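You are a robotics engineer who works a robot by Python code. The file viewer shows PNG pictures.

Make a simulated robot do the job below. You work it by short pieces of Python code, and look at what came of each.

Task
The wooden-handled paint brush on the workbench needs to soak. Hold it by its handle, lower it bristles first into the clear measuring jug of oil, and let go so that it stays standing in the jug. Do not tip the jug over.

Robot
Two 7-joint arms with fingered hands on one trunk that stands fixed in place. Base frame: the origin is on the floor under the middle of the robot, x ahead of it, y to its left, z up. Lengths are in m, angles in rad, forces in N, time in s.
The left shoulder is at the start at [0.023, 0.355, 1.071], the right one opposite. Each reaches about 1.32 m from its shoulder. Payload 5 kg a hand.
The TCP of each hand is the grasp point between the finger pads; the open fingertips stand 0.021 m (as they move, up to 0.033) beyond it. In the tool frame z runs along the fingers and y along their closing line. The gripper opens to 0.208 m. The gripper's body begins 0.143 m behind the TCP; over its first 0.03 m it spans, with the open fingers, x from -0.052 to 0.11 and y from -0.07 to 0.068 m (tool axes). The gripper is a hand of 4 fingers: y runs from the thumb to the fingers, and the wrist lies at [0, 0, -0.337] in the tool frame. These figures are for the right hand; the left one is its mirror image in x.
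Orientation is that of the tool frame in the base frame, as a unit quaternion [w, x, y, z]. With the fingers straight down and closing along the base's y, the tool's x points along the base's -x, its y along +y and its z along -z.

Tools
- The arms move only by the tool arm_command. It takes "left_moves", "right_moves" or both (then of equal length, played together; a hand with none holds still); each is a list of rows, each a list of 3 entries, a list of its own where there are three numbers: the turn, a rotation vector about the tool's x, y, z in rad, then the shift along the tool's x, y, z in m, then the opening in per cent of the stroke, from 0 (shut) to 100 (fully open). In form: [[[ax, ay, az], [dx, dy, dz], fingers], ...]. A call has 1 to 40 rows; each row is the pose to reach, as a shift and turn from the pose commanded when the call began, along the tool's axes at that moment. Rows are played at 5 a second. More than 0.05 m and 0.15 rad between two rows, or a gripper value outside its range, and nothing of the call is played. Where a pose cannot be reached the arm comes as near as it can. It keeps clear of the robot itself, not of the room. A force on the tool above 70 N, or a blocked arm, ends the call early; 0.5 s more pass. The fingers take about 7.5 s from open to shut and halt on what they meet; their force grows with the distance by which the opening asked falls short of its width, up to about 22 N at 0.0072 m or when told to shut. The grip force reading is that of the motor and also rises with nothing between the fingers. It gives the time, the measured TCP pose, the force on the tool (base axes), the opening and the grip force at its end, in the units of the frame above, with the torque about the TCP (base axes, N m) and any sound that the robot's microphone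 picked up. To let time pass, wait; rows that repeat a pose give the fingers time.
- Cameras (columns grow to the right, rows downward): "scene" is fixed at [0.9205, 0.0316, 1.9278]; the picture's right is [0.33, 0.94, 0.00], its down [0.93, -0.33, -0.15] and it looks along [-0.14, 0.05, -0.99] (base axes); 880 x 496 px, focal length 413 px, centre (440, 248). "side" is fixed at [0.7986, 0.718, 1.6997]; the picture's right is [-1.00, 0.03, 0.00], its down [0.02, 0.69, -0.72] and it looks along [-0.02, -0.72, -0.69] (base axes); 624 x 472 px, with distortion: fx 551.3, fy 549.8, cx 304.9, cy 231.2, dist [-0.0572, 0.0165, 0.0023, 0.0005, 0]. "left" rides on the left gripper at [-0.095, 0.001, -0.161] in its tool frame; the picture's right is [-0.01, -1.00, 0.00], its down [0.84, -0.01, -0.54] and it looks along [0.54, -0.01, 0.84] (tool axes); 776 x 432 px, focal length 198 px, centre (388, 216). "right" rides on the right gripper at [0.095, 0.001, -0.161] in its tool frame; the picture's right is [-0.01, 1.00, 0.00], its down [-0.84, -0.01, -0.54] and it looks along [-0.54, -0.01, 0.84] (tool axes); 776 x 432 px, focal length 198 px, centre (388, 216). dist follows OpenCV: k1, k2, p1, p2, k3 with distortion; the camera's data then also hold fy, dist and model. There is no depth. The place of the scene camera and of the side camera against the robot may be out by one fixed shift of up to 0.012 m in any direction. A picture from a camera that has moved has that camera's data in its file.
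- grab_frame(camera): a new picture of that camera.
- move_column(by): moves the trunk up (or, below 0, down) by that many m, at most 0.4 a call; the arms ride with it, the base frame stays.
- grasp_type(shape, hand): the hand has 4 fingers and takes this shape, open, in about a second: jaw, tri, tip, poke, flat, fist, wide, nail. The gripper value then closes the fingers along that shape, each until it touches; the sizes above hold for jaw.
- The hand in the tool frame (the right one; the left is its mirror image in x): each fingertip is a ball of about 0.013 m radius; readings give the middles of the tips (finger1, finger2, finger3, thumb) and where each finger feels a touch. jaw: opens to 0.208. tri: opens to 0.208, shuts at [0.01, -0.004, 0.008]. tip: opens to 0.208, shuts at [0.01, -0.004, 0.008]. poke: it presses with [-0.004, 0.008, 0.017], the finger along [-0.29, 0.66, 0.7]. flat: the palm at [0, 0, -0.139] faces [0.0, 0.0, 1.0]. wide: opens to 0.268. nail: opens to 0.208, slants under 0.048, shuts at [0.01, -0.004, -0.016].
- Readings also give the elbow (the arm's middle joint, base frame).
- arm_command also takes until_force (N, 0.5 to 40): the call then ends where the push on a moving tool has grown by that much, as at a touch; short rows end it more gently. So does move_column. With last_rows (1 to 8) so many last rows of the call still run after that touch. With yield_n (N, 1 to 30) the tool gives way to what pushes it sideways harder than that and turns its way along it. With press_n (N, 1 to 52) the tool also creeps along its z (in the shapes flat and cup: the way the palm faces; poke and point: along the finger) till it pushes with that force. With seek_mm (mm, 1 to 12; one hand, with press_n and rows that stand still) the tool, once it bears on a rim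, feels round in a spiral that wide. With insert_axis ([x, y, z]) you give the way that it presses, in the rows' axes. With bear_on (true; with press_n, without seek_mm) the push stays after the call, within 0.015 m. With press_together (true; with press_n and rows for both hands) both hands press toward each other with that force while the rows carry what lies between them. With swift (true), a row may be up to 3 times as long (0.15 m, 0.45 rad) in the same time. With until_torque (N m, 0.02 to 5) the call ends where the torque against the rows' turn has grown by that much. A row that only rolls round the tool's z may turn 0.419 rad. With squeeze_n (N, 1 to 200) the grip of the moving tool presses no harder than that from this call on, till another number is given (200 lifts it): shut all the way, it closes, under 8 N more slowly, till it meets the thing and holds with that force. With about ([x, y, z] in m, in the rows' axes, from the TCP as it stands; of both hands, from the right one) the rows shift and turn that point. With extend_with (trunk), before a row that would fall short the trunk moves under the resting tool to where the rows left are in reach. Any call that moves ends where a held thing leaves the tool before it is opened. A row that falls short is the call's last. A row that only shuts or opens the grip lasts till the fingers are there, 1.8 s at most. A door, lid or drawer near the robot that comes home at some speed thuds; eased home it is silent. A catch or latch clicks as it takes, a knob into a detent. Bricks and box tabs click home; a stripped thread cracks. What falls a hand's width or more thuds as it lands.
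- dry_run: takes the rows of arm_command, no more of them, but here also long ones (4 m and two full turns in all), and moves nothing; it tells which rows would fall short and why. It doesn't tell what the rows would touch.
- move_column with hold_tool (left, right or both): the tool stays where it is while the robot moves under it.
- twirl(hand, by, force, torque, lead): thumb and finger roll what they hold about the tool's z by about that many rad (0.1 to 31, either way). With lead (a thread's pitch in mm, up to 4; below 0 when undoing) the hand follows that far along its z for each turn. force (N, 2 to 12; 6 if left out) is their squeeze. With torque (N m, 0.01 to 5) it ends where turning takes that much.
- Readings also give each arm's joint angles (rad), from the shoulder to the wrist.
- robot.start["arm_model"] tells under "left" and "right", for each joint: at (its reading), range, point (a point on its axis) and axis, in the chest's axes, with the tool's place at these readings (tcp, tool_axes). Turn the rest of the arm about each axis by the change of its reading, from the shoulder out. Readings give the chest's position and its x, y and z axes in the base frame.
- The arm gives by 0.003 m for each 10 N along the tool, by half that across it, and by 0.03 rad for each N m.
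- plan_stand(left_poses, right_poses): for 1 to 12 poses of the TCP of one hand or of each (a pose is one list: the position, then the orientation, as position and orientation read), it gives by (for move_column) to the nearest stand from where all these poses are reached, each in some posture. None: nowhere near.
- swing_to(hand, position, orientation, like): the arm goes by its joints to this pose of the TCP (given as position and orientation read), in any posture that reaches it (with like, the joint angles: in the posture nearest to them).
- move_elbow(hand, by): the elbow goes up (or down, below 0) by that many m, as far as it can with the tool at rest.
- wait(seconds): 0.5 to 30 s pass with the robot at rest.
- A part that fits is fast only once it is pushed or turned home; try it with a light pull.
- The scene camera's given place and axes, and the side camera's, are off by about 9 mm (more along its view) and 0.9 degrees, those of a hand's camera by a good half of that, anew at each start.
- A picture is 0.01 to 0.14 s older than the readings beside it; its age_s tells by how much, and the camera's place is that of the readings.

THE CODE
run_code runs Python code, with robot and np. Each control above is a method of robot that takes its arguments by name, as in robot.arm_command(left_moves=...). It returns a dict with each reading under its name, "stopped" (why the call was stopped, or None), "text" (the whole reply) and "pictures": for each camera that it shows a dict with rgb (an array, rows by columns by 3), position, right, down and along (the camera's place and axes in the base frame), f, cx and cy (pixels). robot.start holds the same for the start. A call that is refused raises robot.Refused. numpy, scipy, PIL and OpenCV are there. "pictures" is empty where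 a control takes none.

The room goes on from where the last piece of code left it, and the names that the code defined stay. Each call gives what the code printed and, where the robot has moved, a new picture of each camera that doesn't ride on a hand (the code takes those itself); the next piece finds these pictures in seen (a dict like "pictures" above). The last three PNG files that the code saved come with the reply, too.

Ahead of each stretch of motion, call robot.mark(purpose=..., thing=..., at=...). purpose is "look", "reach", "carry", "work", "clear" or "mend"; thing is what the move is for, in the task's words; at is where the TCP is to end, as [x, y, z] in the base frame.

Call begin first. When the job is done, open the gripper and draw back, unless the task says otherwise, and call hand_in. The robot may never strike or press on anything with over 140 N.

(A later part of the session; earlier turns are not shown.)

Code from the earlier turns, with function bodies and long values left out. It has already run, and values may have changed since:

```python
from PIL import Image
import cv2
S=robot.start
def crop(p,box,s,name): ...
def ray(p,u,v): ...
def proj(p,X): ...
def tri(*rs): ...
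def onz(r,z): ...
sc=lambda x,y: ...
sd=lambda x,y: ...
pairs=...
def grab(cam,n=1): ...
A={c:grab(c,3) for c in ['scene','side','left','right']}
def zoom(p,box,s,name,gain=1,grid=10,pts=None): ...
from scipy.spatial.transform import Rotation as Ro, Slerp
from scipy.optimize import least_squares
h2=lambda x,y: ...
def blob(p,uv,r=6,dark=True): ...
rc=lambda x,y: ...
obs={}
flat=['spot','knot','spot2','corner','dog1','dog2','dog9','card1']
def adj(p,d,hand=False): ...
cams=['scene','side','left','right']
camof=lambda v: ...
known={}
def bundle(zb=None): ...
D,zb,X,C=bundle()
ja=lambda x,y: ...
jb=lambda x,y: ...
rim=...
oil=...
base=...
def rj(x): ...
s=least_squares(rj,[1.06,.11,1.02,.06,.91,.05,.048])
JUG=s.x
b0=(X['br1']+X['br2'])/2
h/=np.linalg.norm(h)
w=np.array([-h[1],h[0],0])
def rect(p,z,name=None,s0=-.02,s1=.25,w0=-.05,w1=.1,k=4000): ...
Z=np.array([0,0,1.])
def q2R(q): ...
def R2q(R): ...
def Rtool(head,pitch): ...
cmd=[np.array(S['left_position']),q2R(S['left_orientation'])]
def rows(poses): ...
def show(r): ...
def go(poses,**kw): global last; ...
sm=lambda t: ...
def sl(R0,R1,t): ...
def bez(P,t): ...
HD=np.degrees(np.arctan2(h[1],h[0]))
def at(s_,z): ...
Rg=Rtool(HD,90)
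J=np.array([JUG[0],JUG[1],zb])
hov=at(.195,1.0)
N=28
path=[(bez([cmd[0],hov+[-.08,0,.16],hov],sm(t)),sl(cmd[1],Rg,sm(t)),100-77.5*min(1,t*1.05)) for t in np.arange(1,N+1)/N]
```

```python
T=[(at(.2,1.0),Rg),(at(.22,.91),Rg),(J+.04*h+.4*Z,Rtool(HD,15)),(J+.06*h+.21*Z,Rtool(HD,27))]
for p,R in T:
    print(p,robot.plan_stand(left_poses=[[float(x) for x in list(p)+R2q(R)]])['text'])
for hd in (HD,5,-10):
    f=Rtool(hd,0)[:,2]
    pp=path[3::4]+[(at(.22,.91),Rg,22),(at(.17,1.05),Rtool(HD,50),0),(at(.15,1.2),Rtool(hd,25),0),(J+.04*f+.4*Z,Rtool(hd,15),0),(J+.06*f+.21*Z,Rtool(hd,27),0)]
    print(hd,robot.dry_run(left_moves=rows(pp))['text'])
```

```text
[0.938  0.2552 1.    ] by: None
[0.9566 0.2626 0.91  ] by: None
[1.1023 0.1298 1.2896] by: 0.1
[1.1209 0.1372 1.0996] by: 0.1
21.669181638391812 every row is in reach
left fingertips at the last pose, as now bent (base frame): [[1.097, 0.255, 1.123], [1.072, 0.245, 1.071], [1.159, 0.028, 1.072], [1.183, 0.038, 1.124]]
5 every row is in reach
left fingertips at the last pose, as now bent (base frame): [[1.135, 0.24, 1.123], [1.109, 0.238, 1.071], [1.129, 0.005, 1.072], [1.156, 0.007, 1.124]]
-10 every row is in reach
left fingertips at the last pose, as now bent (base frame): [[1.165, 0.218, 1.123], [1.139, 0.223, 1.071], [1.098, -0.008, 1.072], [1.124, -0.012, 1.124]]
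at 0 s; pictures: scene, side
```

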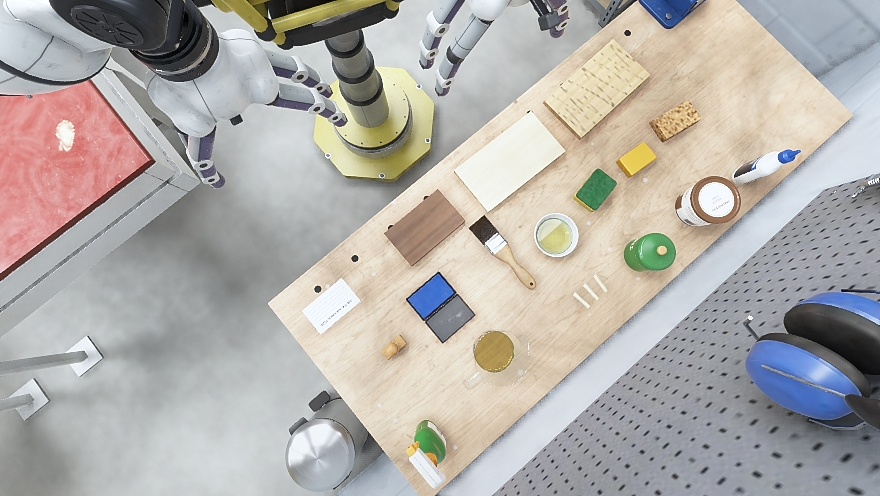

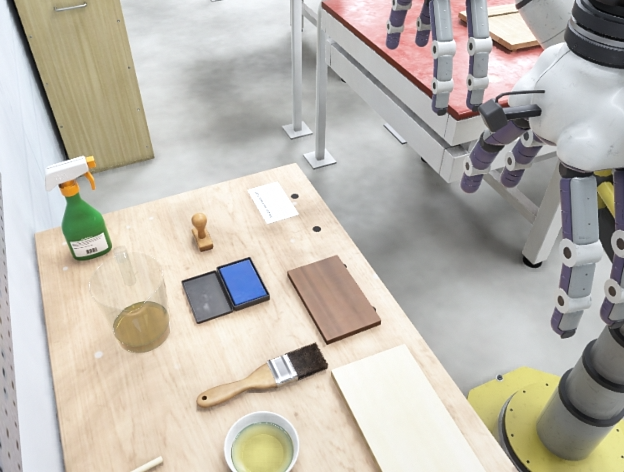

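```python
hov=at(.19,0.975)
robot.mark(purpose='reach',thing='handle of the paint brush',at=at(.19,.9).tolist())
r=robot.grasp_type(shape='nail',hand='left');show(r)
N=28
path=[(bez([cmd[0],hov+[-.11,0,.15],hov],sm(t)),sl(cmd[1],Rg,sm(t)),100-77.5*min(1,t*1.05)) for t in np.arange(1,N+1)/N]
r=go(path)
A['left1']=grab('left',3);crop(A['left1'],(0,0,776,432),2,'a.png')
```

```text
stopped: None
time: 0.9
left_position: [0.508, 0.2602, 1.2461]
left_orientation: [-0.001, -0.087, 0.996, 0.001]
left_force: [0.2, -0.5, -0.7]
left_torque: [0.02, -0.04, 0.01]
left_opening: 0.2078
left_grip_force: 0.1
left_shape: nail
left_fingertips: [[-0.0289, 0.1171, 0.0084], [0.0285, 0.1162, 0.0084], [0.0289, -0.1166, 0.0081], [-0.029, -0.1177, 0.0078]]
left_joint angles: [2.327, 0.663, -1.475, 1.677, -0.873, 2.011, -0.188]
left_elbow: [0.3329, 0.6379, 1.3604]
trunk travel left (down, up): [-0.449, 0.172]
chest position: [0.0031, -0.0007, 1.0707]
chest axes: [[0.9999, 0.0, -0.0124], [0.0, 1.0, 0.0], [0.0124, 0.0, 0.9999]]
stopped: None
time: 7.0
left_position: [0.929, 0.252, 0.9765]
left_orientation: [-0.001, -0.187, 0.982, 0.0]
left_force: [0.3, 0.7, -0.1]
left_torque: [0.0, 0.02, 0.04]
left_opening: 0.0439
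left_grip_force: 0.0
left_shape: nail
left_fingertips: [[-0.0284, 0.0356, -0.016], [0.0286, 0.0352, -0.0155], [0.0283, -0.0351, -0.0164], [-0.0288, -0.0383, -0.0104]]
left_joint angles: [1.958, 0.216, -1.913, 0.717, -1.138, 1.684, -0.731]
left_elbow: [0.4983, 0.4309, 1.2437]
left joints allow a turn about the tool's z of: [2.269, -3.84]
trunk travel left (down, up): [-0.449, 0.172]
chest position: [0.0032, -0.0007, 1.0707]
chest axes: [[0.9999, 0.0, -0.0125], [0.0, 1.0, 0.0001], [0.0125, -0.0001, 0.9999]]
at 7 s; pictures: scene, side, a.png
```

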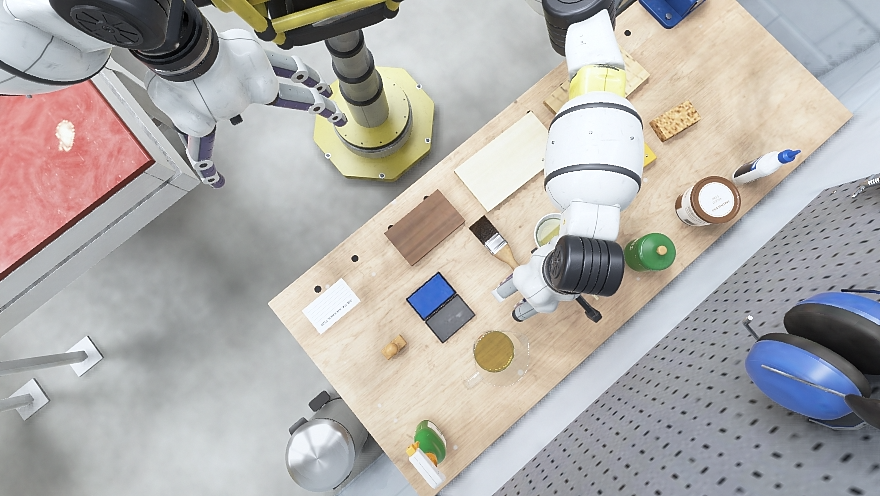

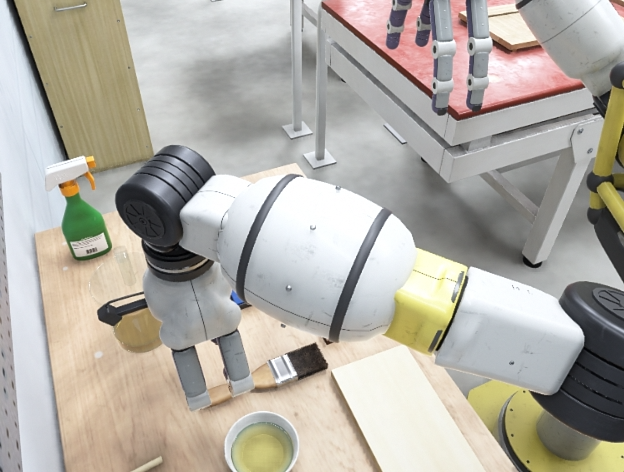

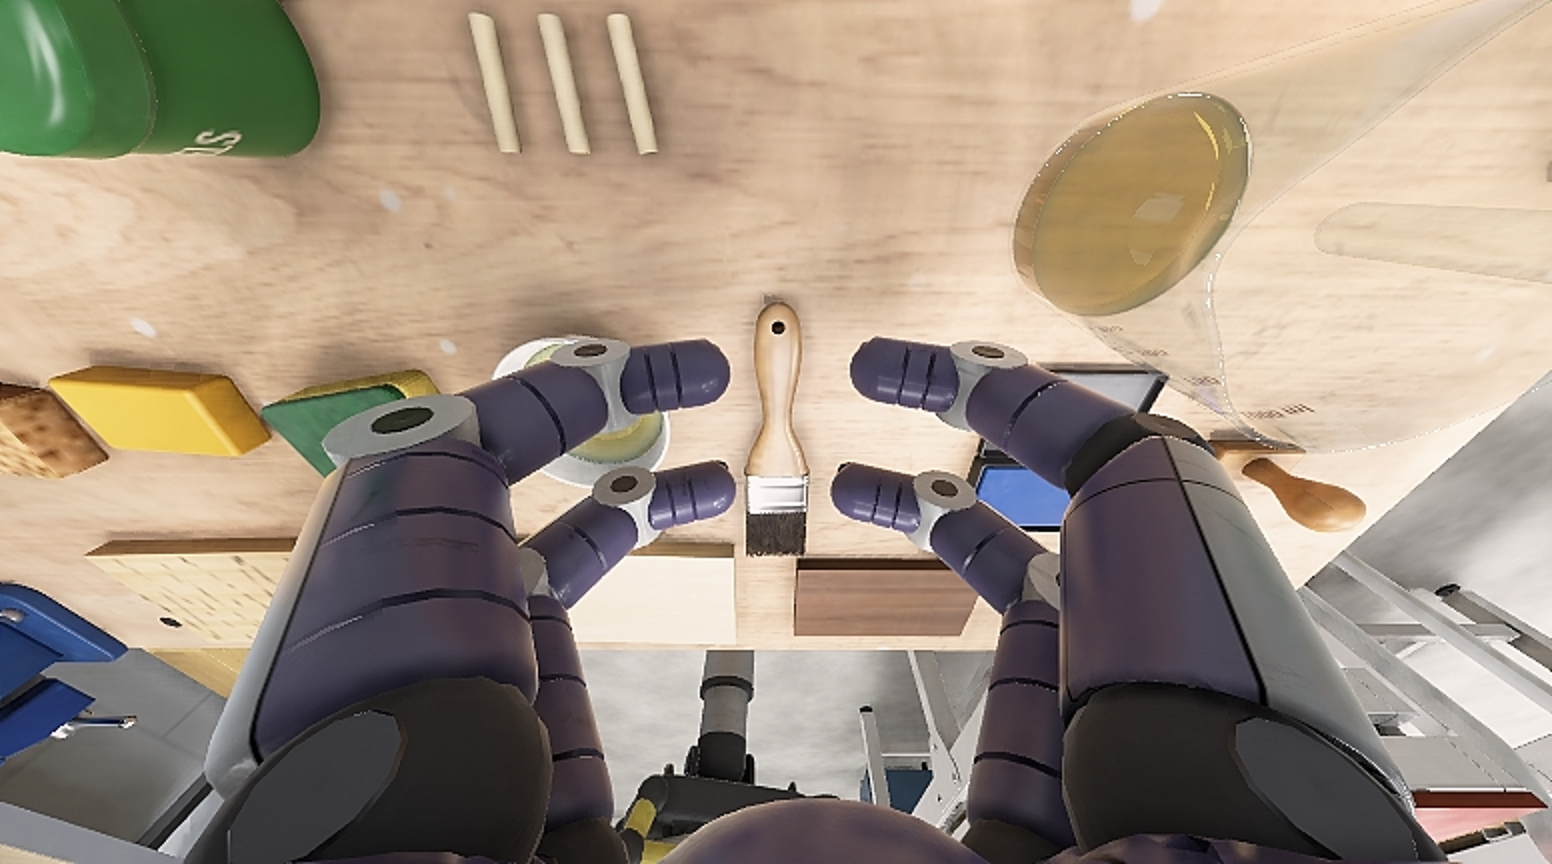

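```python
r=robot.grab_frame(camera='left');print(r['text'])
zoom(A['left1'],(230,130,560,320),4,'a.png')
s1=grab('side',3);zoom(s1,(140,280,340,472),5,'b.png')
s2=grab('right',3);zoom(s2,(400,200,620,400),5,'c.png')
```

```text
taken
at 7 s; pictures: a.png, b.png, c.png
```

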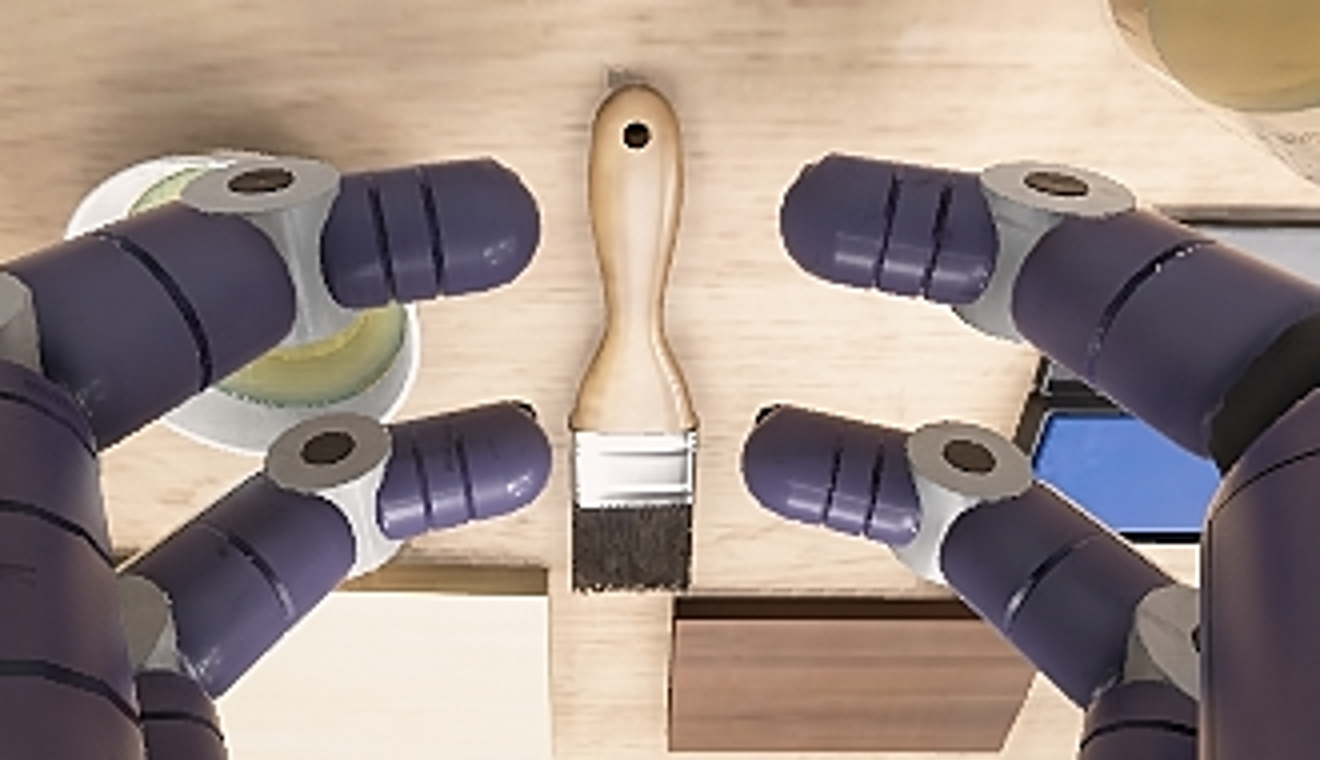

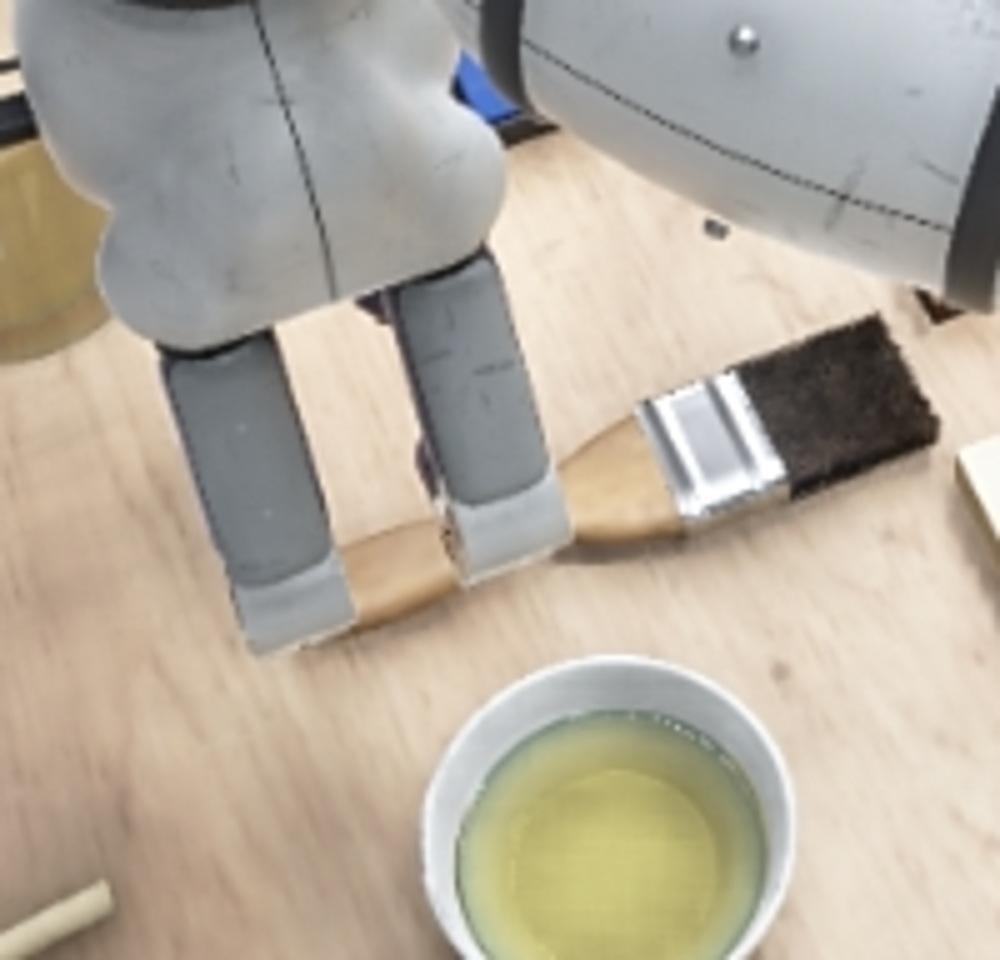

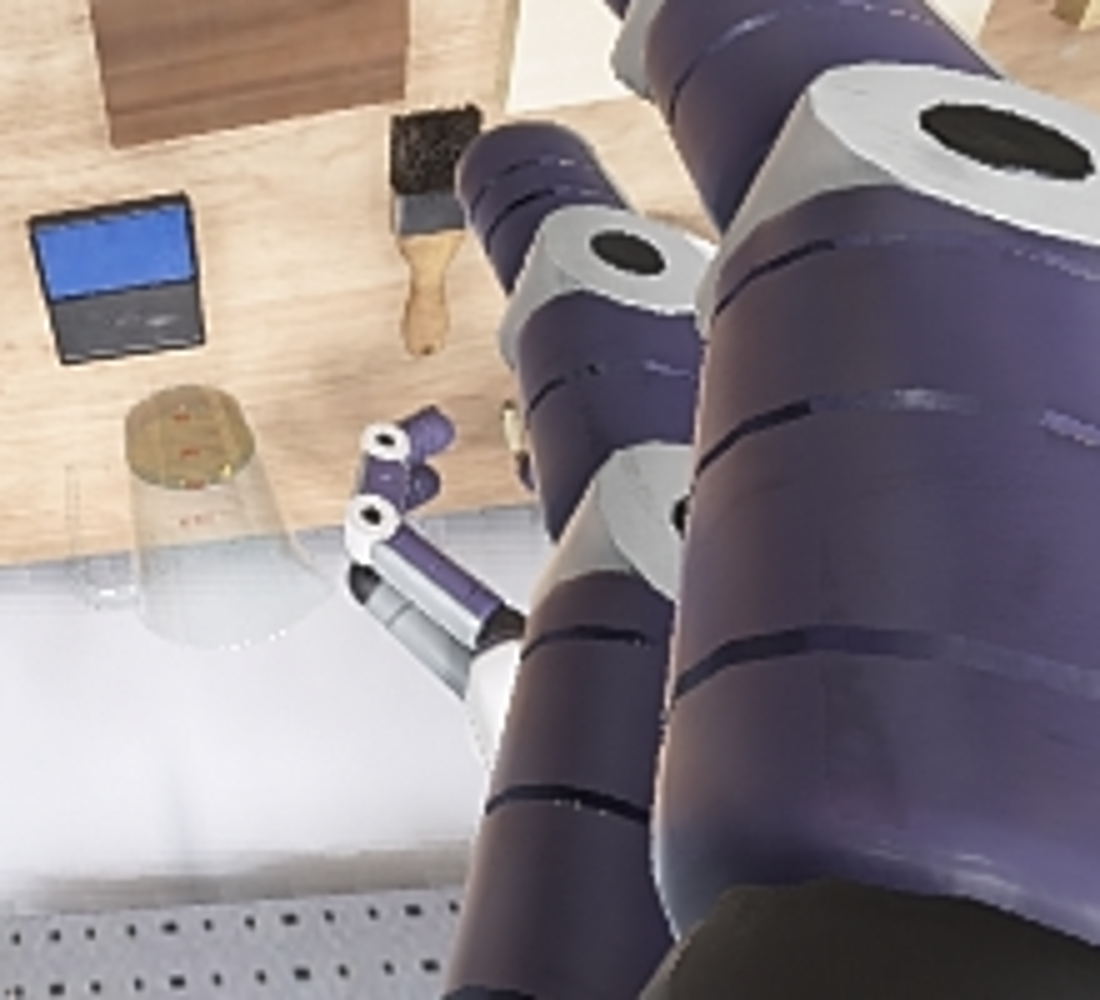

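```python
la=lambda x,y:(230+x/4-.5,130+y/4-.5)
obs['hole']['left1']=la(636,135)
obs['spot']['left1']=h2(1145,8)
obs['walnut']['left1']=la(676,618);obs['wal2']['left1']=la(669,749);obs['wal3']['left1']=la(1197,750)
obs['pale']['left1']=la(548,595);obs['pale2']['left1']=h2(735,643)
obs['oak1']['left1']=h2(84,556)
obs['dog9']['left1']=blob(A['left1'],h2(170,622),7)
obs['fer1']['left1']=la(695,431);obs['fer2']['left1']=la(574,432)
obs['br1']['left1']=la(690,592);obs['br2']['left1']=la(573,592)
D,zb,X,C=bundle();print(D,zb)
for k in ['hole','br1','br2','fer1','fer2']:print(k,X[k],(X[k]-b0)@h,(X[k]-b0)@w)
oil['left1']=[h2(*p) for p in [(1251,150),(1190,92),(1090,316),(1028,250),(1100,130)]]
rim['left1']=[h2(*p) for p in [(1350,453),(1280,444),(1450,438)]]
base['left1']=[h2(1011,245),h2(1030,175)]
s=least_squares(rj,JUG);print(s.x,s.fun);JUG=s.x
pT,RT=np.array(last['left_position']),q2R(last['left_orientation'])
def toolx(uv,x):
    o,d=ray(C['left1'],*uv);o=RT.T@(o-pT);d=RT.T@d;return o+d*(x-o[0])/d[0]
for n,uv,x in [('dipL',la(260,180),-.043),('dipR',la(1057,183),-.043),('dipL2',la(328,448),.015),('dipR2',la(969,455),.015),('dipL2out',la(265,465),.015),('pipL',h2(402,420),-.046),('pipLout',h2(322,445),-.046),('tipL',la(541,228),-.029),('tipR',la(780,220),-.029),('tipL2',la(552,458),.029),('tipR2',la(742,462),.029),('nailL',la(530,408),.022),('nailR',la(763,410),.022)]:print(n,toolx(uv,x))
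bw={'scene':[sc(*p) for p in [(563,270),(697,137),(833,270),(697,404),(602,365)]],'side':[sd(*p) for p in[(617,870),(770,725),(917,860)]],'left1':[la(420,345),la(66,235),la(200,155),la(250,455)]}
def rb(x): return [np.linalg.norm(onz(ray(C[c],*uv),x[2])[:2]-x[:2])-x[3] for c in bw for uv in bw[c]]
s=least_squares(rb,[.85,.35,.93,.053]);print('bowl',s.x,s.fun,(s.x[:3]-b0)@h,(s.x[:3]-b0)@w)
rect(C['left1'],zb+.008,'a.png')
```

```text
res wal3 left1 [-48.999    0.4202]
{'scene': array([ 0.0023,  0.0032, -0.0033, -0.0134, -0.0083, -0.0165]), 'side': array([-0.0032,  0.0012,  0.0042,  0.0074,  0.0041,  0.0011]), 'left': array([-0.0027,  0.0041, -0.0016,  0.002 , -0.0027, -0.0033]), 'right': array([-0.0024, -0.0017,  0.0027,  0.0083, -0.0094, -0.0067])} 0.8867144741147055
hole [0.9439 0.2602 0.9007] 0.2073089290342687 0.002425857854335505
br1 [0.761  0.1588 0.8997] -3.0471704408337385e-05 -0.024253969688511123
br2 [0.743  0.2066 0.9028] 0.0008831732100821397 0.026819100411741622
fer1 [0.8442 0.194  0.8991] 0.09022141923576979 -0.022242393730927516
fer2 [0.8267 0.2375 0.9003] 0.09007471375560475 0.024590178124822344
[1.0667 0.1171 1.032  0.0587 0.9123 0.0495 0.0468] [ 0.0008 -0.0007 -0.0011 -0.0008 -0.0023  0.0011  0.001   0.0011  0.0011
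  0.0008  0.0008  0.0002 -0.0004 -0.0009  0.0003 -0.0027 -0.0016  0.0004
 -0.0009 -0.001  -0.0009  0.0017  0.0017  0.0006  0.0015 -0.0021  0.0011
  0.0016 -0.0025 -0.0027  0.0008 -0.0016  0.0062 -0.0012  0.0008 -0.0007
 -0.0009  0.0014  0.0008 -0.0008 -0.0001  0.0004 -0.0009  0.0011  0.0009
 -0.0014  0.0007 -0.0001  0.0003 -0.0018 -0.0012 -0.0005 -0.0004 -0.0001
 -0.0013 -0.      0.0012  0.004 ]
dipL [-0.043   0.0684 -0.0328]
dipR [-0.043  -0.0721 -0.0281]
dipL2 [ 0.015   0.0669 -0.0351]
dipR2 [ 0.015  -0.0682 -0.0346]
dipL2out [ 0.015   0.0779 -0.0407]
pipL [-0.046   0.0896 -0.0857]
pipLout [-0.046   0.0978 -0.096 ]
tipL [-0.029   0.0217 -0.0199]
tipR [-0.029  -0.0262 -0.0142]
tipL2 [ 0.029   0.0217 -0.0211]
tipR2 [ 0.029  -0.0229 -0.0216]
nailL [ 0.022   0.0276 -0.0111]
nailR [ 0.022  -0.0286 -0.0106]
bowl [0.849  0.3536 0.9261 0.055 ] [ 0.0005  0.0004  0.0001  0.0008  0.002  -0.0007 -0.0012 -0.0011 -0.0015
  0.0001 -0.0003  0.0009] 0.1536364425653596 0.12427249591212855
at 7 s; pictures: a.png
```

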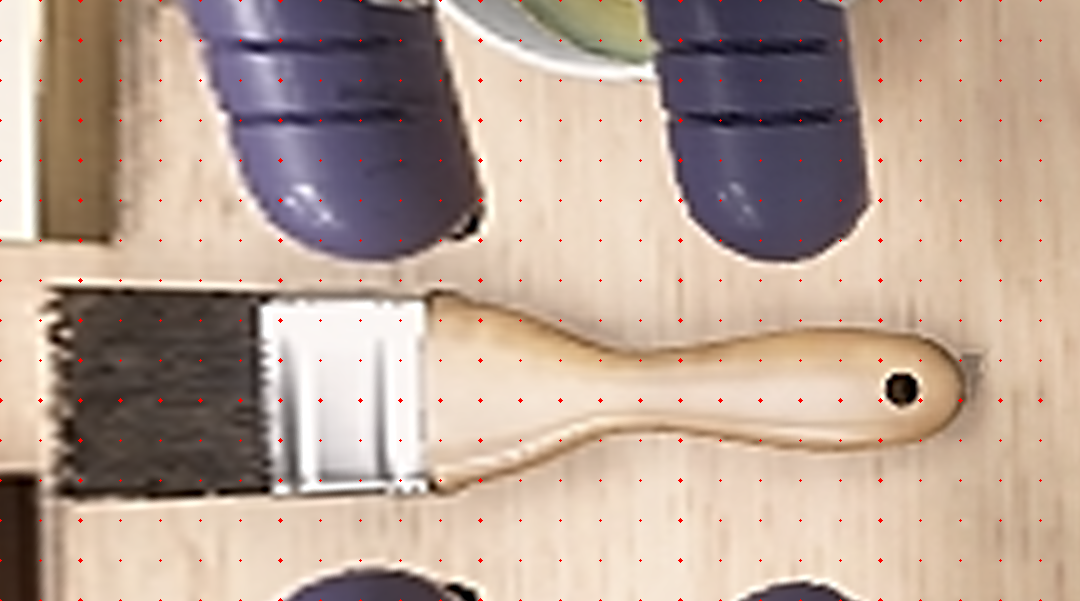

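```python
obs['wal3']['left1']=la(1003,750)
D,zb,X,C=bundle();print(zb)
s=least_squares(rj,JUG,loss='soft_l1',f_scale=.001);JUG=s.x;print(JUG)
b0=(X['br1']+X['br2'])/2;h=X['hole']-b0;h[2]=0;h/=np.linalg.norm(h);w=np.array([-h[1],h[0],0])
HD=np.degrees(np.arctan2(h[1],h[0]));Rg=Rtool(HD,90);print(b0,HD,X['hole'])
SG=.178
robot.mark(purpose='reach',thing='handle of the paint brush',at=at(SG,zb+.022).tolist())
p0,R0=cmd
go([(p0+(at(.15,.975)-p0)*sm(t),sl(R0,Rg,t),22.5) for t in (1/3,2/3,1)])
r=robot.grasp_type(shape='jaw',hand='left');show(r)
g0=min(100,r['left_opening']/.208*100)
N=max(5,int((g0-21)/2.7))
p0=cmd[0]
r=go([(bez([p0,at(SG,.975),at(SG,.955)],sm(t)),Rg,g0+(21-g0)*t) for t in np.arange(1,N+1)/N])
A['left2']=grab('left',3);crop(A['left2'],(0,0,776,432),2,'a.png')
s2=grab('right',3);zoom(s2,(400,200,620,400),5,'c.png')
```

```text
0.8867185362185585
[1.067  0.1168 1.0313 0.0586 0.9117 0.0495 0.0469]
[0.7518 0.1826 0.9012] 22.000136910159018 [0.9437 0.2601 0.9005]
stopped: None
time: 8.1
left_position: [0.8918, 0.2409, 0.9755]
left_orientation: [0.003, -0.193, 0.981, 0.0]
left_force: [-0.3, -0.5, 0.7]
left_torque: [-0.05, -0.01, -0.04]
left_opening: 0.047
left_grip_force: 0.0
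left_shape: nail
left_fingertips: [[-0.0293, 0.0363, -0.0141], [0.0292, 0.0367, -0.0154], [0.0298, -0.0359, -0.0162], [-0.0294, -0.0365, -0.0166]]
left_joint angles: [1.998, 0.302, -1.902, 0.942, -1.138, 1.642, -0.593]
left_elbow: [0.4839, 0.4748, 1.2619]
left joints allow a turn about the tool's z of: [2.443, -3.665]
trunk travel left (down, up): [-0.449, 0.172]
chest position: [0.0031, -0.0007, 1.0707]
chest axes: [[0.9999, 0.0, -0.0124], [0.0, 1.0, 0.0], [0.0124, 0.0, 0.9999]]
stopped: None
time: 9.0
left_position: [0.8918, 0.2407, 0.9754]
left_orientation: [0.0, -0.193, 0.981, -0.002]
left_force: [0.3, -0.3, 0.2]
left_torque: [-0.01, -0.02, 0.02]
left_opening: 0.1905
left_grip_force: 0.1
left_shape: jaw
left_fingertips: [[-0.0295, 0.1116, 0.0091], [0.0289, 0.1124, 0.009], [0.0295, -0.1111, 0.0096], [-0.0297, -0.1152, 0.009]]
left_joint angles: [1.995, 0.3, -1.902, 0.934, -1.134, 1.648, -0.599]
left_elbow: [0.4831, 0.4729, 1.2598]
trunk travel left (down, up): [-0.449, 0.172]
chest position: [0.0031, -0.0007, 1.0707]
chest axes: [[0.9999, 0.0, -0.0124], [0.0, 1.0, 0.0], [0.0124, 0.0, 0.9999]]
stopped: None
time: 16.1
left_position: [0.9173, 0.2499, 0.955]
left_orientation: [0.0, -0.193, 0.981, -0.002]
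left_force: [-0.3, 0.0, 0.1]
left_torque: [0.0, -0.02, 0.01]
left_opening: 0.0435
left_grip_force: 0.1
left_shape: jaw
left_fingertips: [[-0.0294, 0.034, 0.0091], [0.0293, 0.0347, 0.0095], [0.0292, -0.0337, 0.0082], [-0.0297, -0.0352, 0.0076]]
left_joint angles: [1.955, 0.265, -1.902, 0.833, -1.152, 1.646, -0.661]
left_elbow: [0.4952, 0.4562, 1.2437]
left joints allow a turn about the tool's z of: [2.269, -3.84]
trunk travel left (down, up): [-0.449, 0.172]
chest position: [0.0031, -0.0007, 1.0707]
chest axes: [[0.9999, 0.0, -0.0124], [0.0, 1.0, 0.0], [0.0124, 0.0, 0.9999]]
at 16 s; pictures: scene, side, a.png, c.png
```

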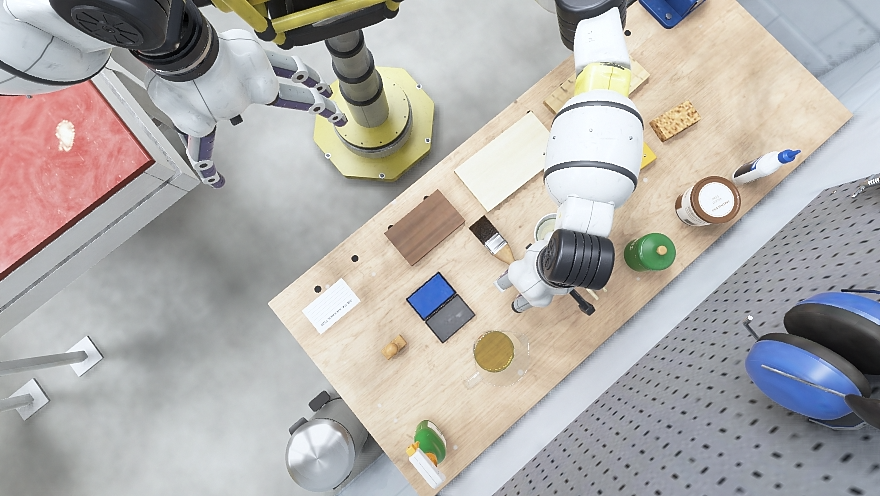

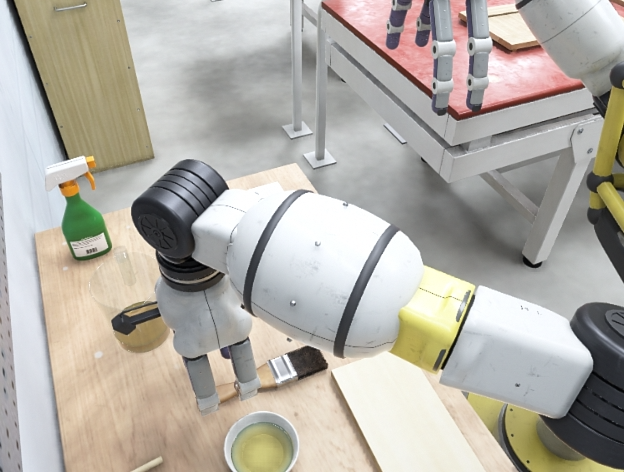

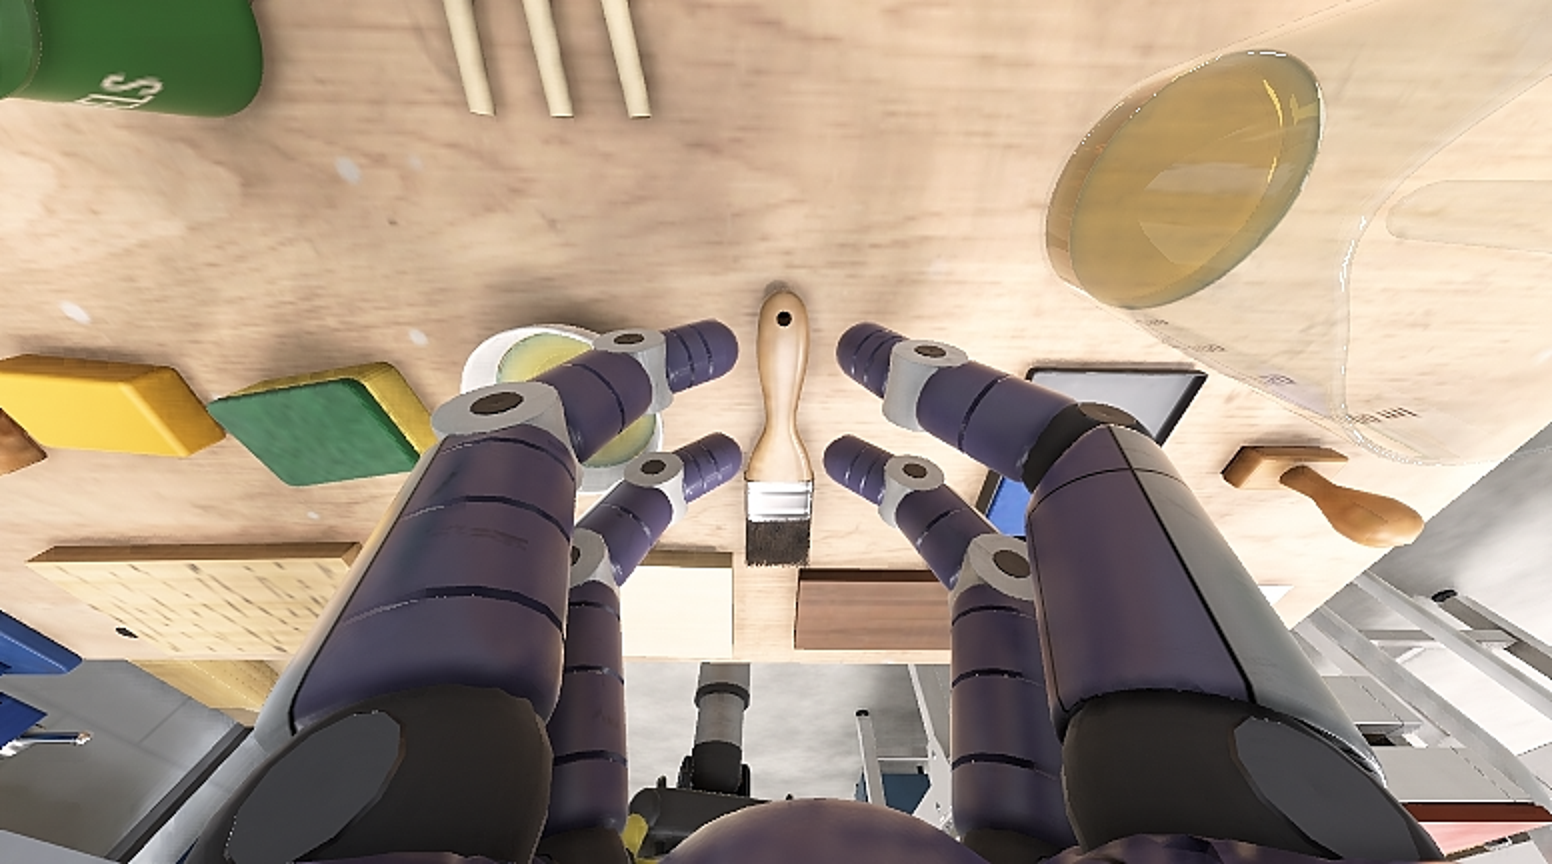

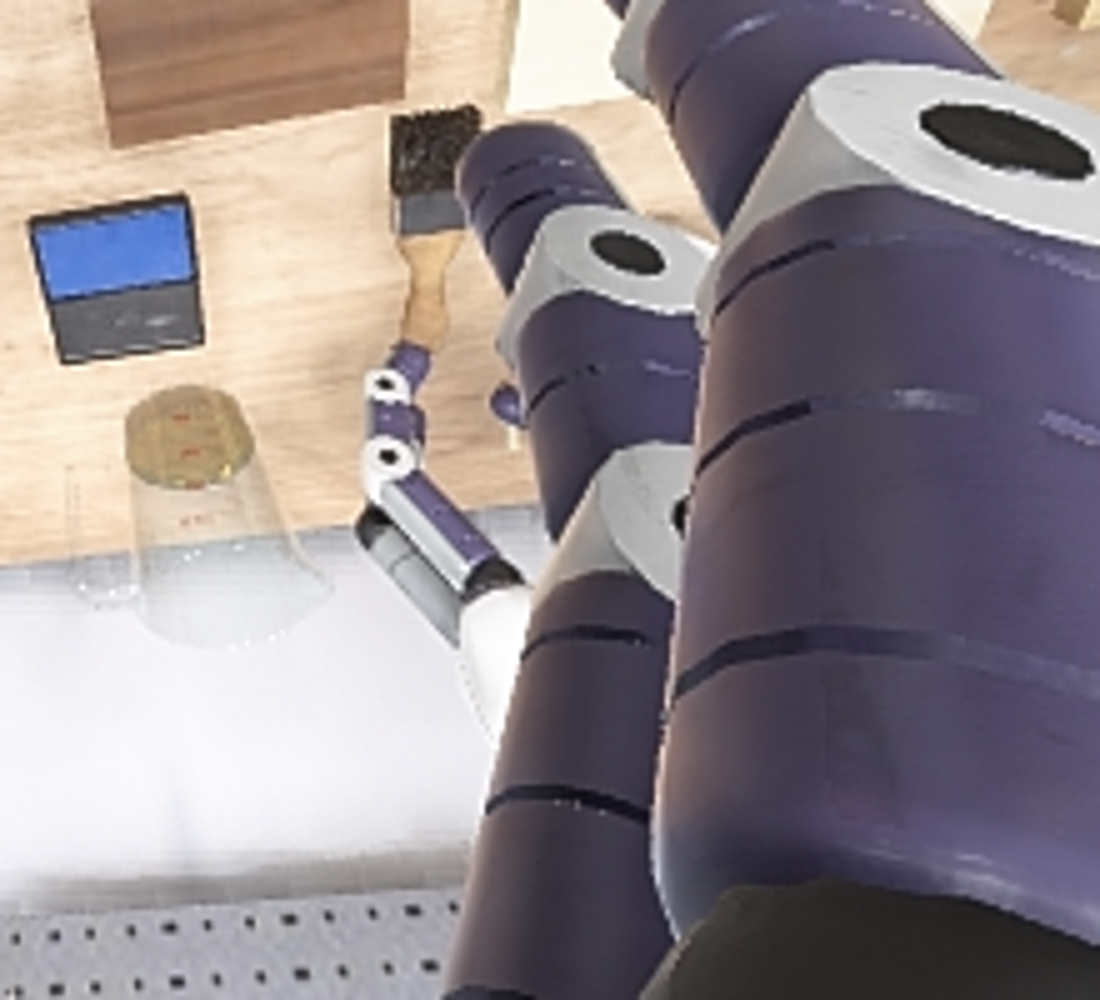

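```python
obs['hole']['left2']=blob(A['left2'],h2(784,318),6)
obs['dog9']['left2']=blob(A['left2'],h2(126,633),7)
obs['wal2']['left2']=h2(795,648);obs['oak1']['left2']=h2(26,562);obs['pale']['left2']=h2(733,567)
obs['pad1']['left2']=h2(1030,369);obs['pad2']['left2']=h2(1207,371)
for k,a,b in [('sp3',(390,201),(347,170)),('sp4',(143,327),(75,312)),('sp5',(448,346),(418,336))]:
    obs[k]={'left1':h2(*a),'left2':h2(*b)};flat.append(k)
obs['sp5']['scene']=sc(891,198)
D,zb,X,C=bundle();print(zb,X['hole'],D['left'])
pT,RT=np.array(last['left_position']),q2R(last['left_orientation'])
def toolx(uv,x,v='left2'):
    o,d=ray(C[v],*uv);o=RT.T@(o-pT);d=RT.T@d;return o+d*(x-o[0])/d[0]
for n,uv,x in [('dipL',h2(629,338),-.043),('dipR',h2(928,351),-.043),('dipL2',h2(653,467),.015),('dipR2',h2(914,470),.015),('dipL2out',h2(623,474),.015),('pipL',h2(496,403),-.046),('pipR2',h2(1011,563),.012),('tipL',h2(738,350),-.029),('tipR',h2(836,352),-.029),('tipL2',h2(742,458),.029),('tipR2',h2(824,460),.029)]:print(n,toolx(uv,x))
for k in ['hole','br1','br2','fer1','fer2']:print(k,RT.T@(X[k]-pT))
oil['left2']=[h2(*p) for p in [(1325,115),(1260,50),(1140,310),(1068,240)]]
rim['left2']=[h2(1450,463),h2(1520,458)]
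base['left2']=[h2(1045,230)]
s=least_squares(rj,JUG,loss='soft_l1',f_scale=.001);JUG=s.x;print(JUG)
```

```text
res pad1 right [ 0.1846 -1.2536]
0.8860639370437415 [0.9428 0.2598 0.8999] [-0.0026  0.0043 -0.0008  0.0009 -0.0012 -0.0036]
dipL [-0.043   0.0578 -0.0244]
dipR [-0.043  -0.0478 -0.0332]
dipL2 [ 0.015   0.0578 -0.0254]
dipR2 [ 0.015  -0.057  -0.0252]
dipL2out [ 0.015   0.0693 -0.0305]
pipL [-0.046   0.0718 -0.0796]
pipR2 [ 0.012  -0.0727 -0.0776]
tipL [-0.029   0.0211  0.0017]
tipR [-0.029  -0.0216  0.0009]
tipL2 [0.029  0.0212 0.001 ]
tipR2 [ 0.029  -0.0209  0.0002]
hole [-0.0273 -0.0003  0.055 ]
br1 [ 0.1801 -0.0254  0.056 ]
br2 [0.1788 0.0257 0.0528]
fer1 [ 0.0898 -0.0242  0.0567]
fer2 [0.0895 0.0227 0.0555]
[1.0665 0.1166 1.0306 0.0588 0.9112 0.0494 0.0473]
at 16 s; pictures: none, as the robot has not moved
```

```python
p0=cmd[0].copy()
tgt=p0-.0015*h-.0012*w
zs=[.948,.940,.932,.925,.919,.915,.912,.910,.908,.9065,.905,.9035,.902]
poses=[]
for i,z in enumerate(zs):
    t=min(1,(i+1)/3);p=p0+(tgt-p0)*t;p[2]=z;poses.append((p,Rg,[19,16.8][min(i,1)]))
r=go(poses,until_force=3)
p=grab('left',2);zoom(p,(230,110,560,320),4,'a.png')
```

```text
stopped: stopped in row 8 (left hand): the force on the tool changed by as much as was asked; the commanded pose now lies on the row's line, as far along as the tool got
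time: 18.6
left_position: [0.9152, 0.2498, 0.9176]
left_orientation: [0.0, -0.193, 0.981, -0.003]
left_force: [-0.3, 1.1, 1.5]
left_torque: [-0.05, 0.0, 0.02]
left_opening: 0.0353
left_grip_force: 0.1
left_shape: jaw
left_fingertips: [[-0.0291, 0.0309, 0.0088], [0.0297, 0.0315, 0.0086], [0.0293, -0.0305, 0.0074], [-0.0289, -0.0291, 0.0091]]
left_touch: [-, -, [0.0373, -0.028, 0.0231], -]
left_joint angles: [1.934, 0.284, -1.936, 0.885, -1.145, 1.588, -0.641]
left_elbow: [0.4943, 0.4665, 1.2309]
left joints allow a turn about the tool's z of: [2.269, -3.84]
trunk travel left (down, up): [-0.449, 0.172]
chest position: [0.0031, -0.0007, 1.0706]
chest axes: [[0.9999, 0.0, -0.0124], [0.0, 1.0, 0.0], [0.0124, 0.0, 0.9999]]
stopped in row 8 (left hand): the force on the tool changed by as much as was asked; the commanded pose now lies on the row's line, as far along as the tool got
at 19 s; pictures: scene, side, a.png
```

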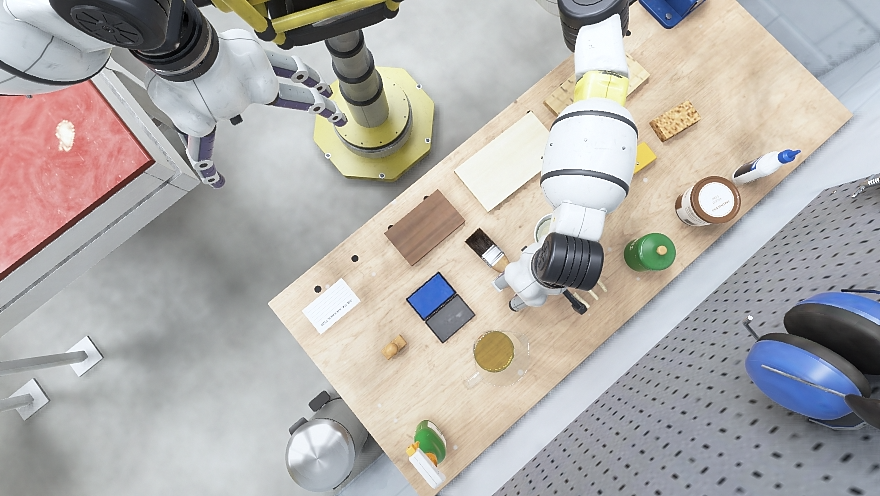

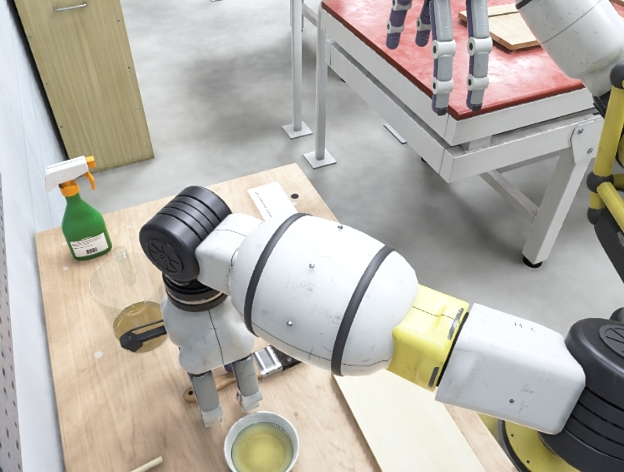

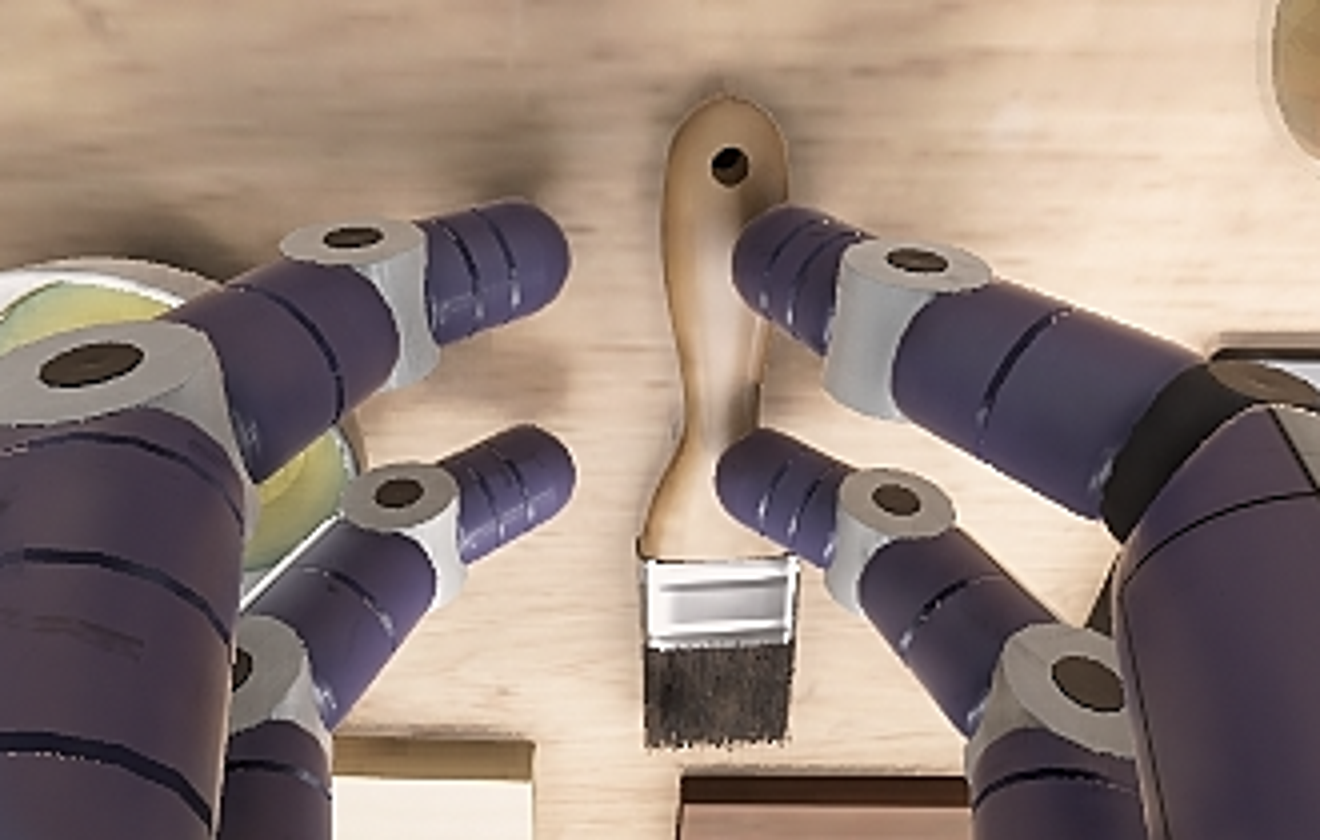

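```python
def cal(cam,n=3):
    q=adj(grab(cam,n),D[cam]);q['cx']-=.5;q['cy']-=.5;return q
L=cal('left');Sc=cal('scene');Sd=cal('side')
lb=lambda x,y:(230+x/4-.5,110+y/4-.5)
hole=onz(ray(L,*blob(L,lb(730,166),7)),zb+.0135);print('hole',hole,(hole-b0)@h,(hole-b0)@w)
ims=[rect(L,zb+.012,None,-.02,.28,-.07,.05),rect(Sc,zb+.012,None,-.02,.28,-.07,.05)]
Image.fromarray(np.vstack(ims)).save('a.png')
d=np.abs(Sc['rgb']-A['scene']['rgb']).clip(0,85)*3
Image.fromarray(d.astype('uint8')).resize((1760,992)).save('b.png')
crop(L,(0,0,776,432),2,'c.png')
```

```text
hole [0.9648 0.2495 0.8996] 0.2225229058922603 -0.017704236728472083
at 19 s; pictures: a.png, b.png, c.png
```

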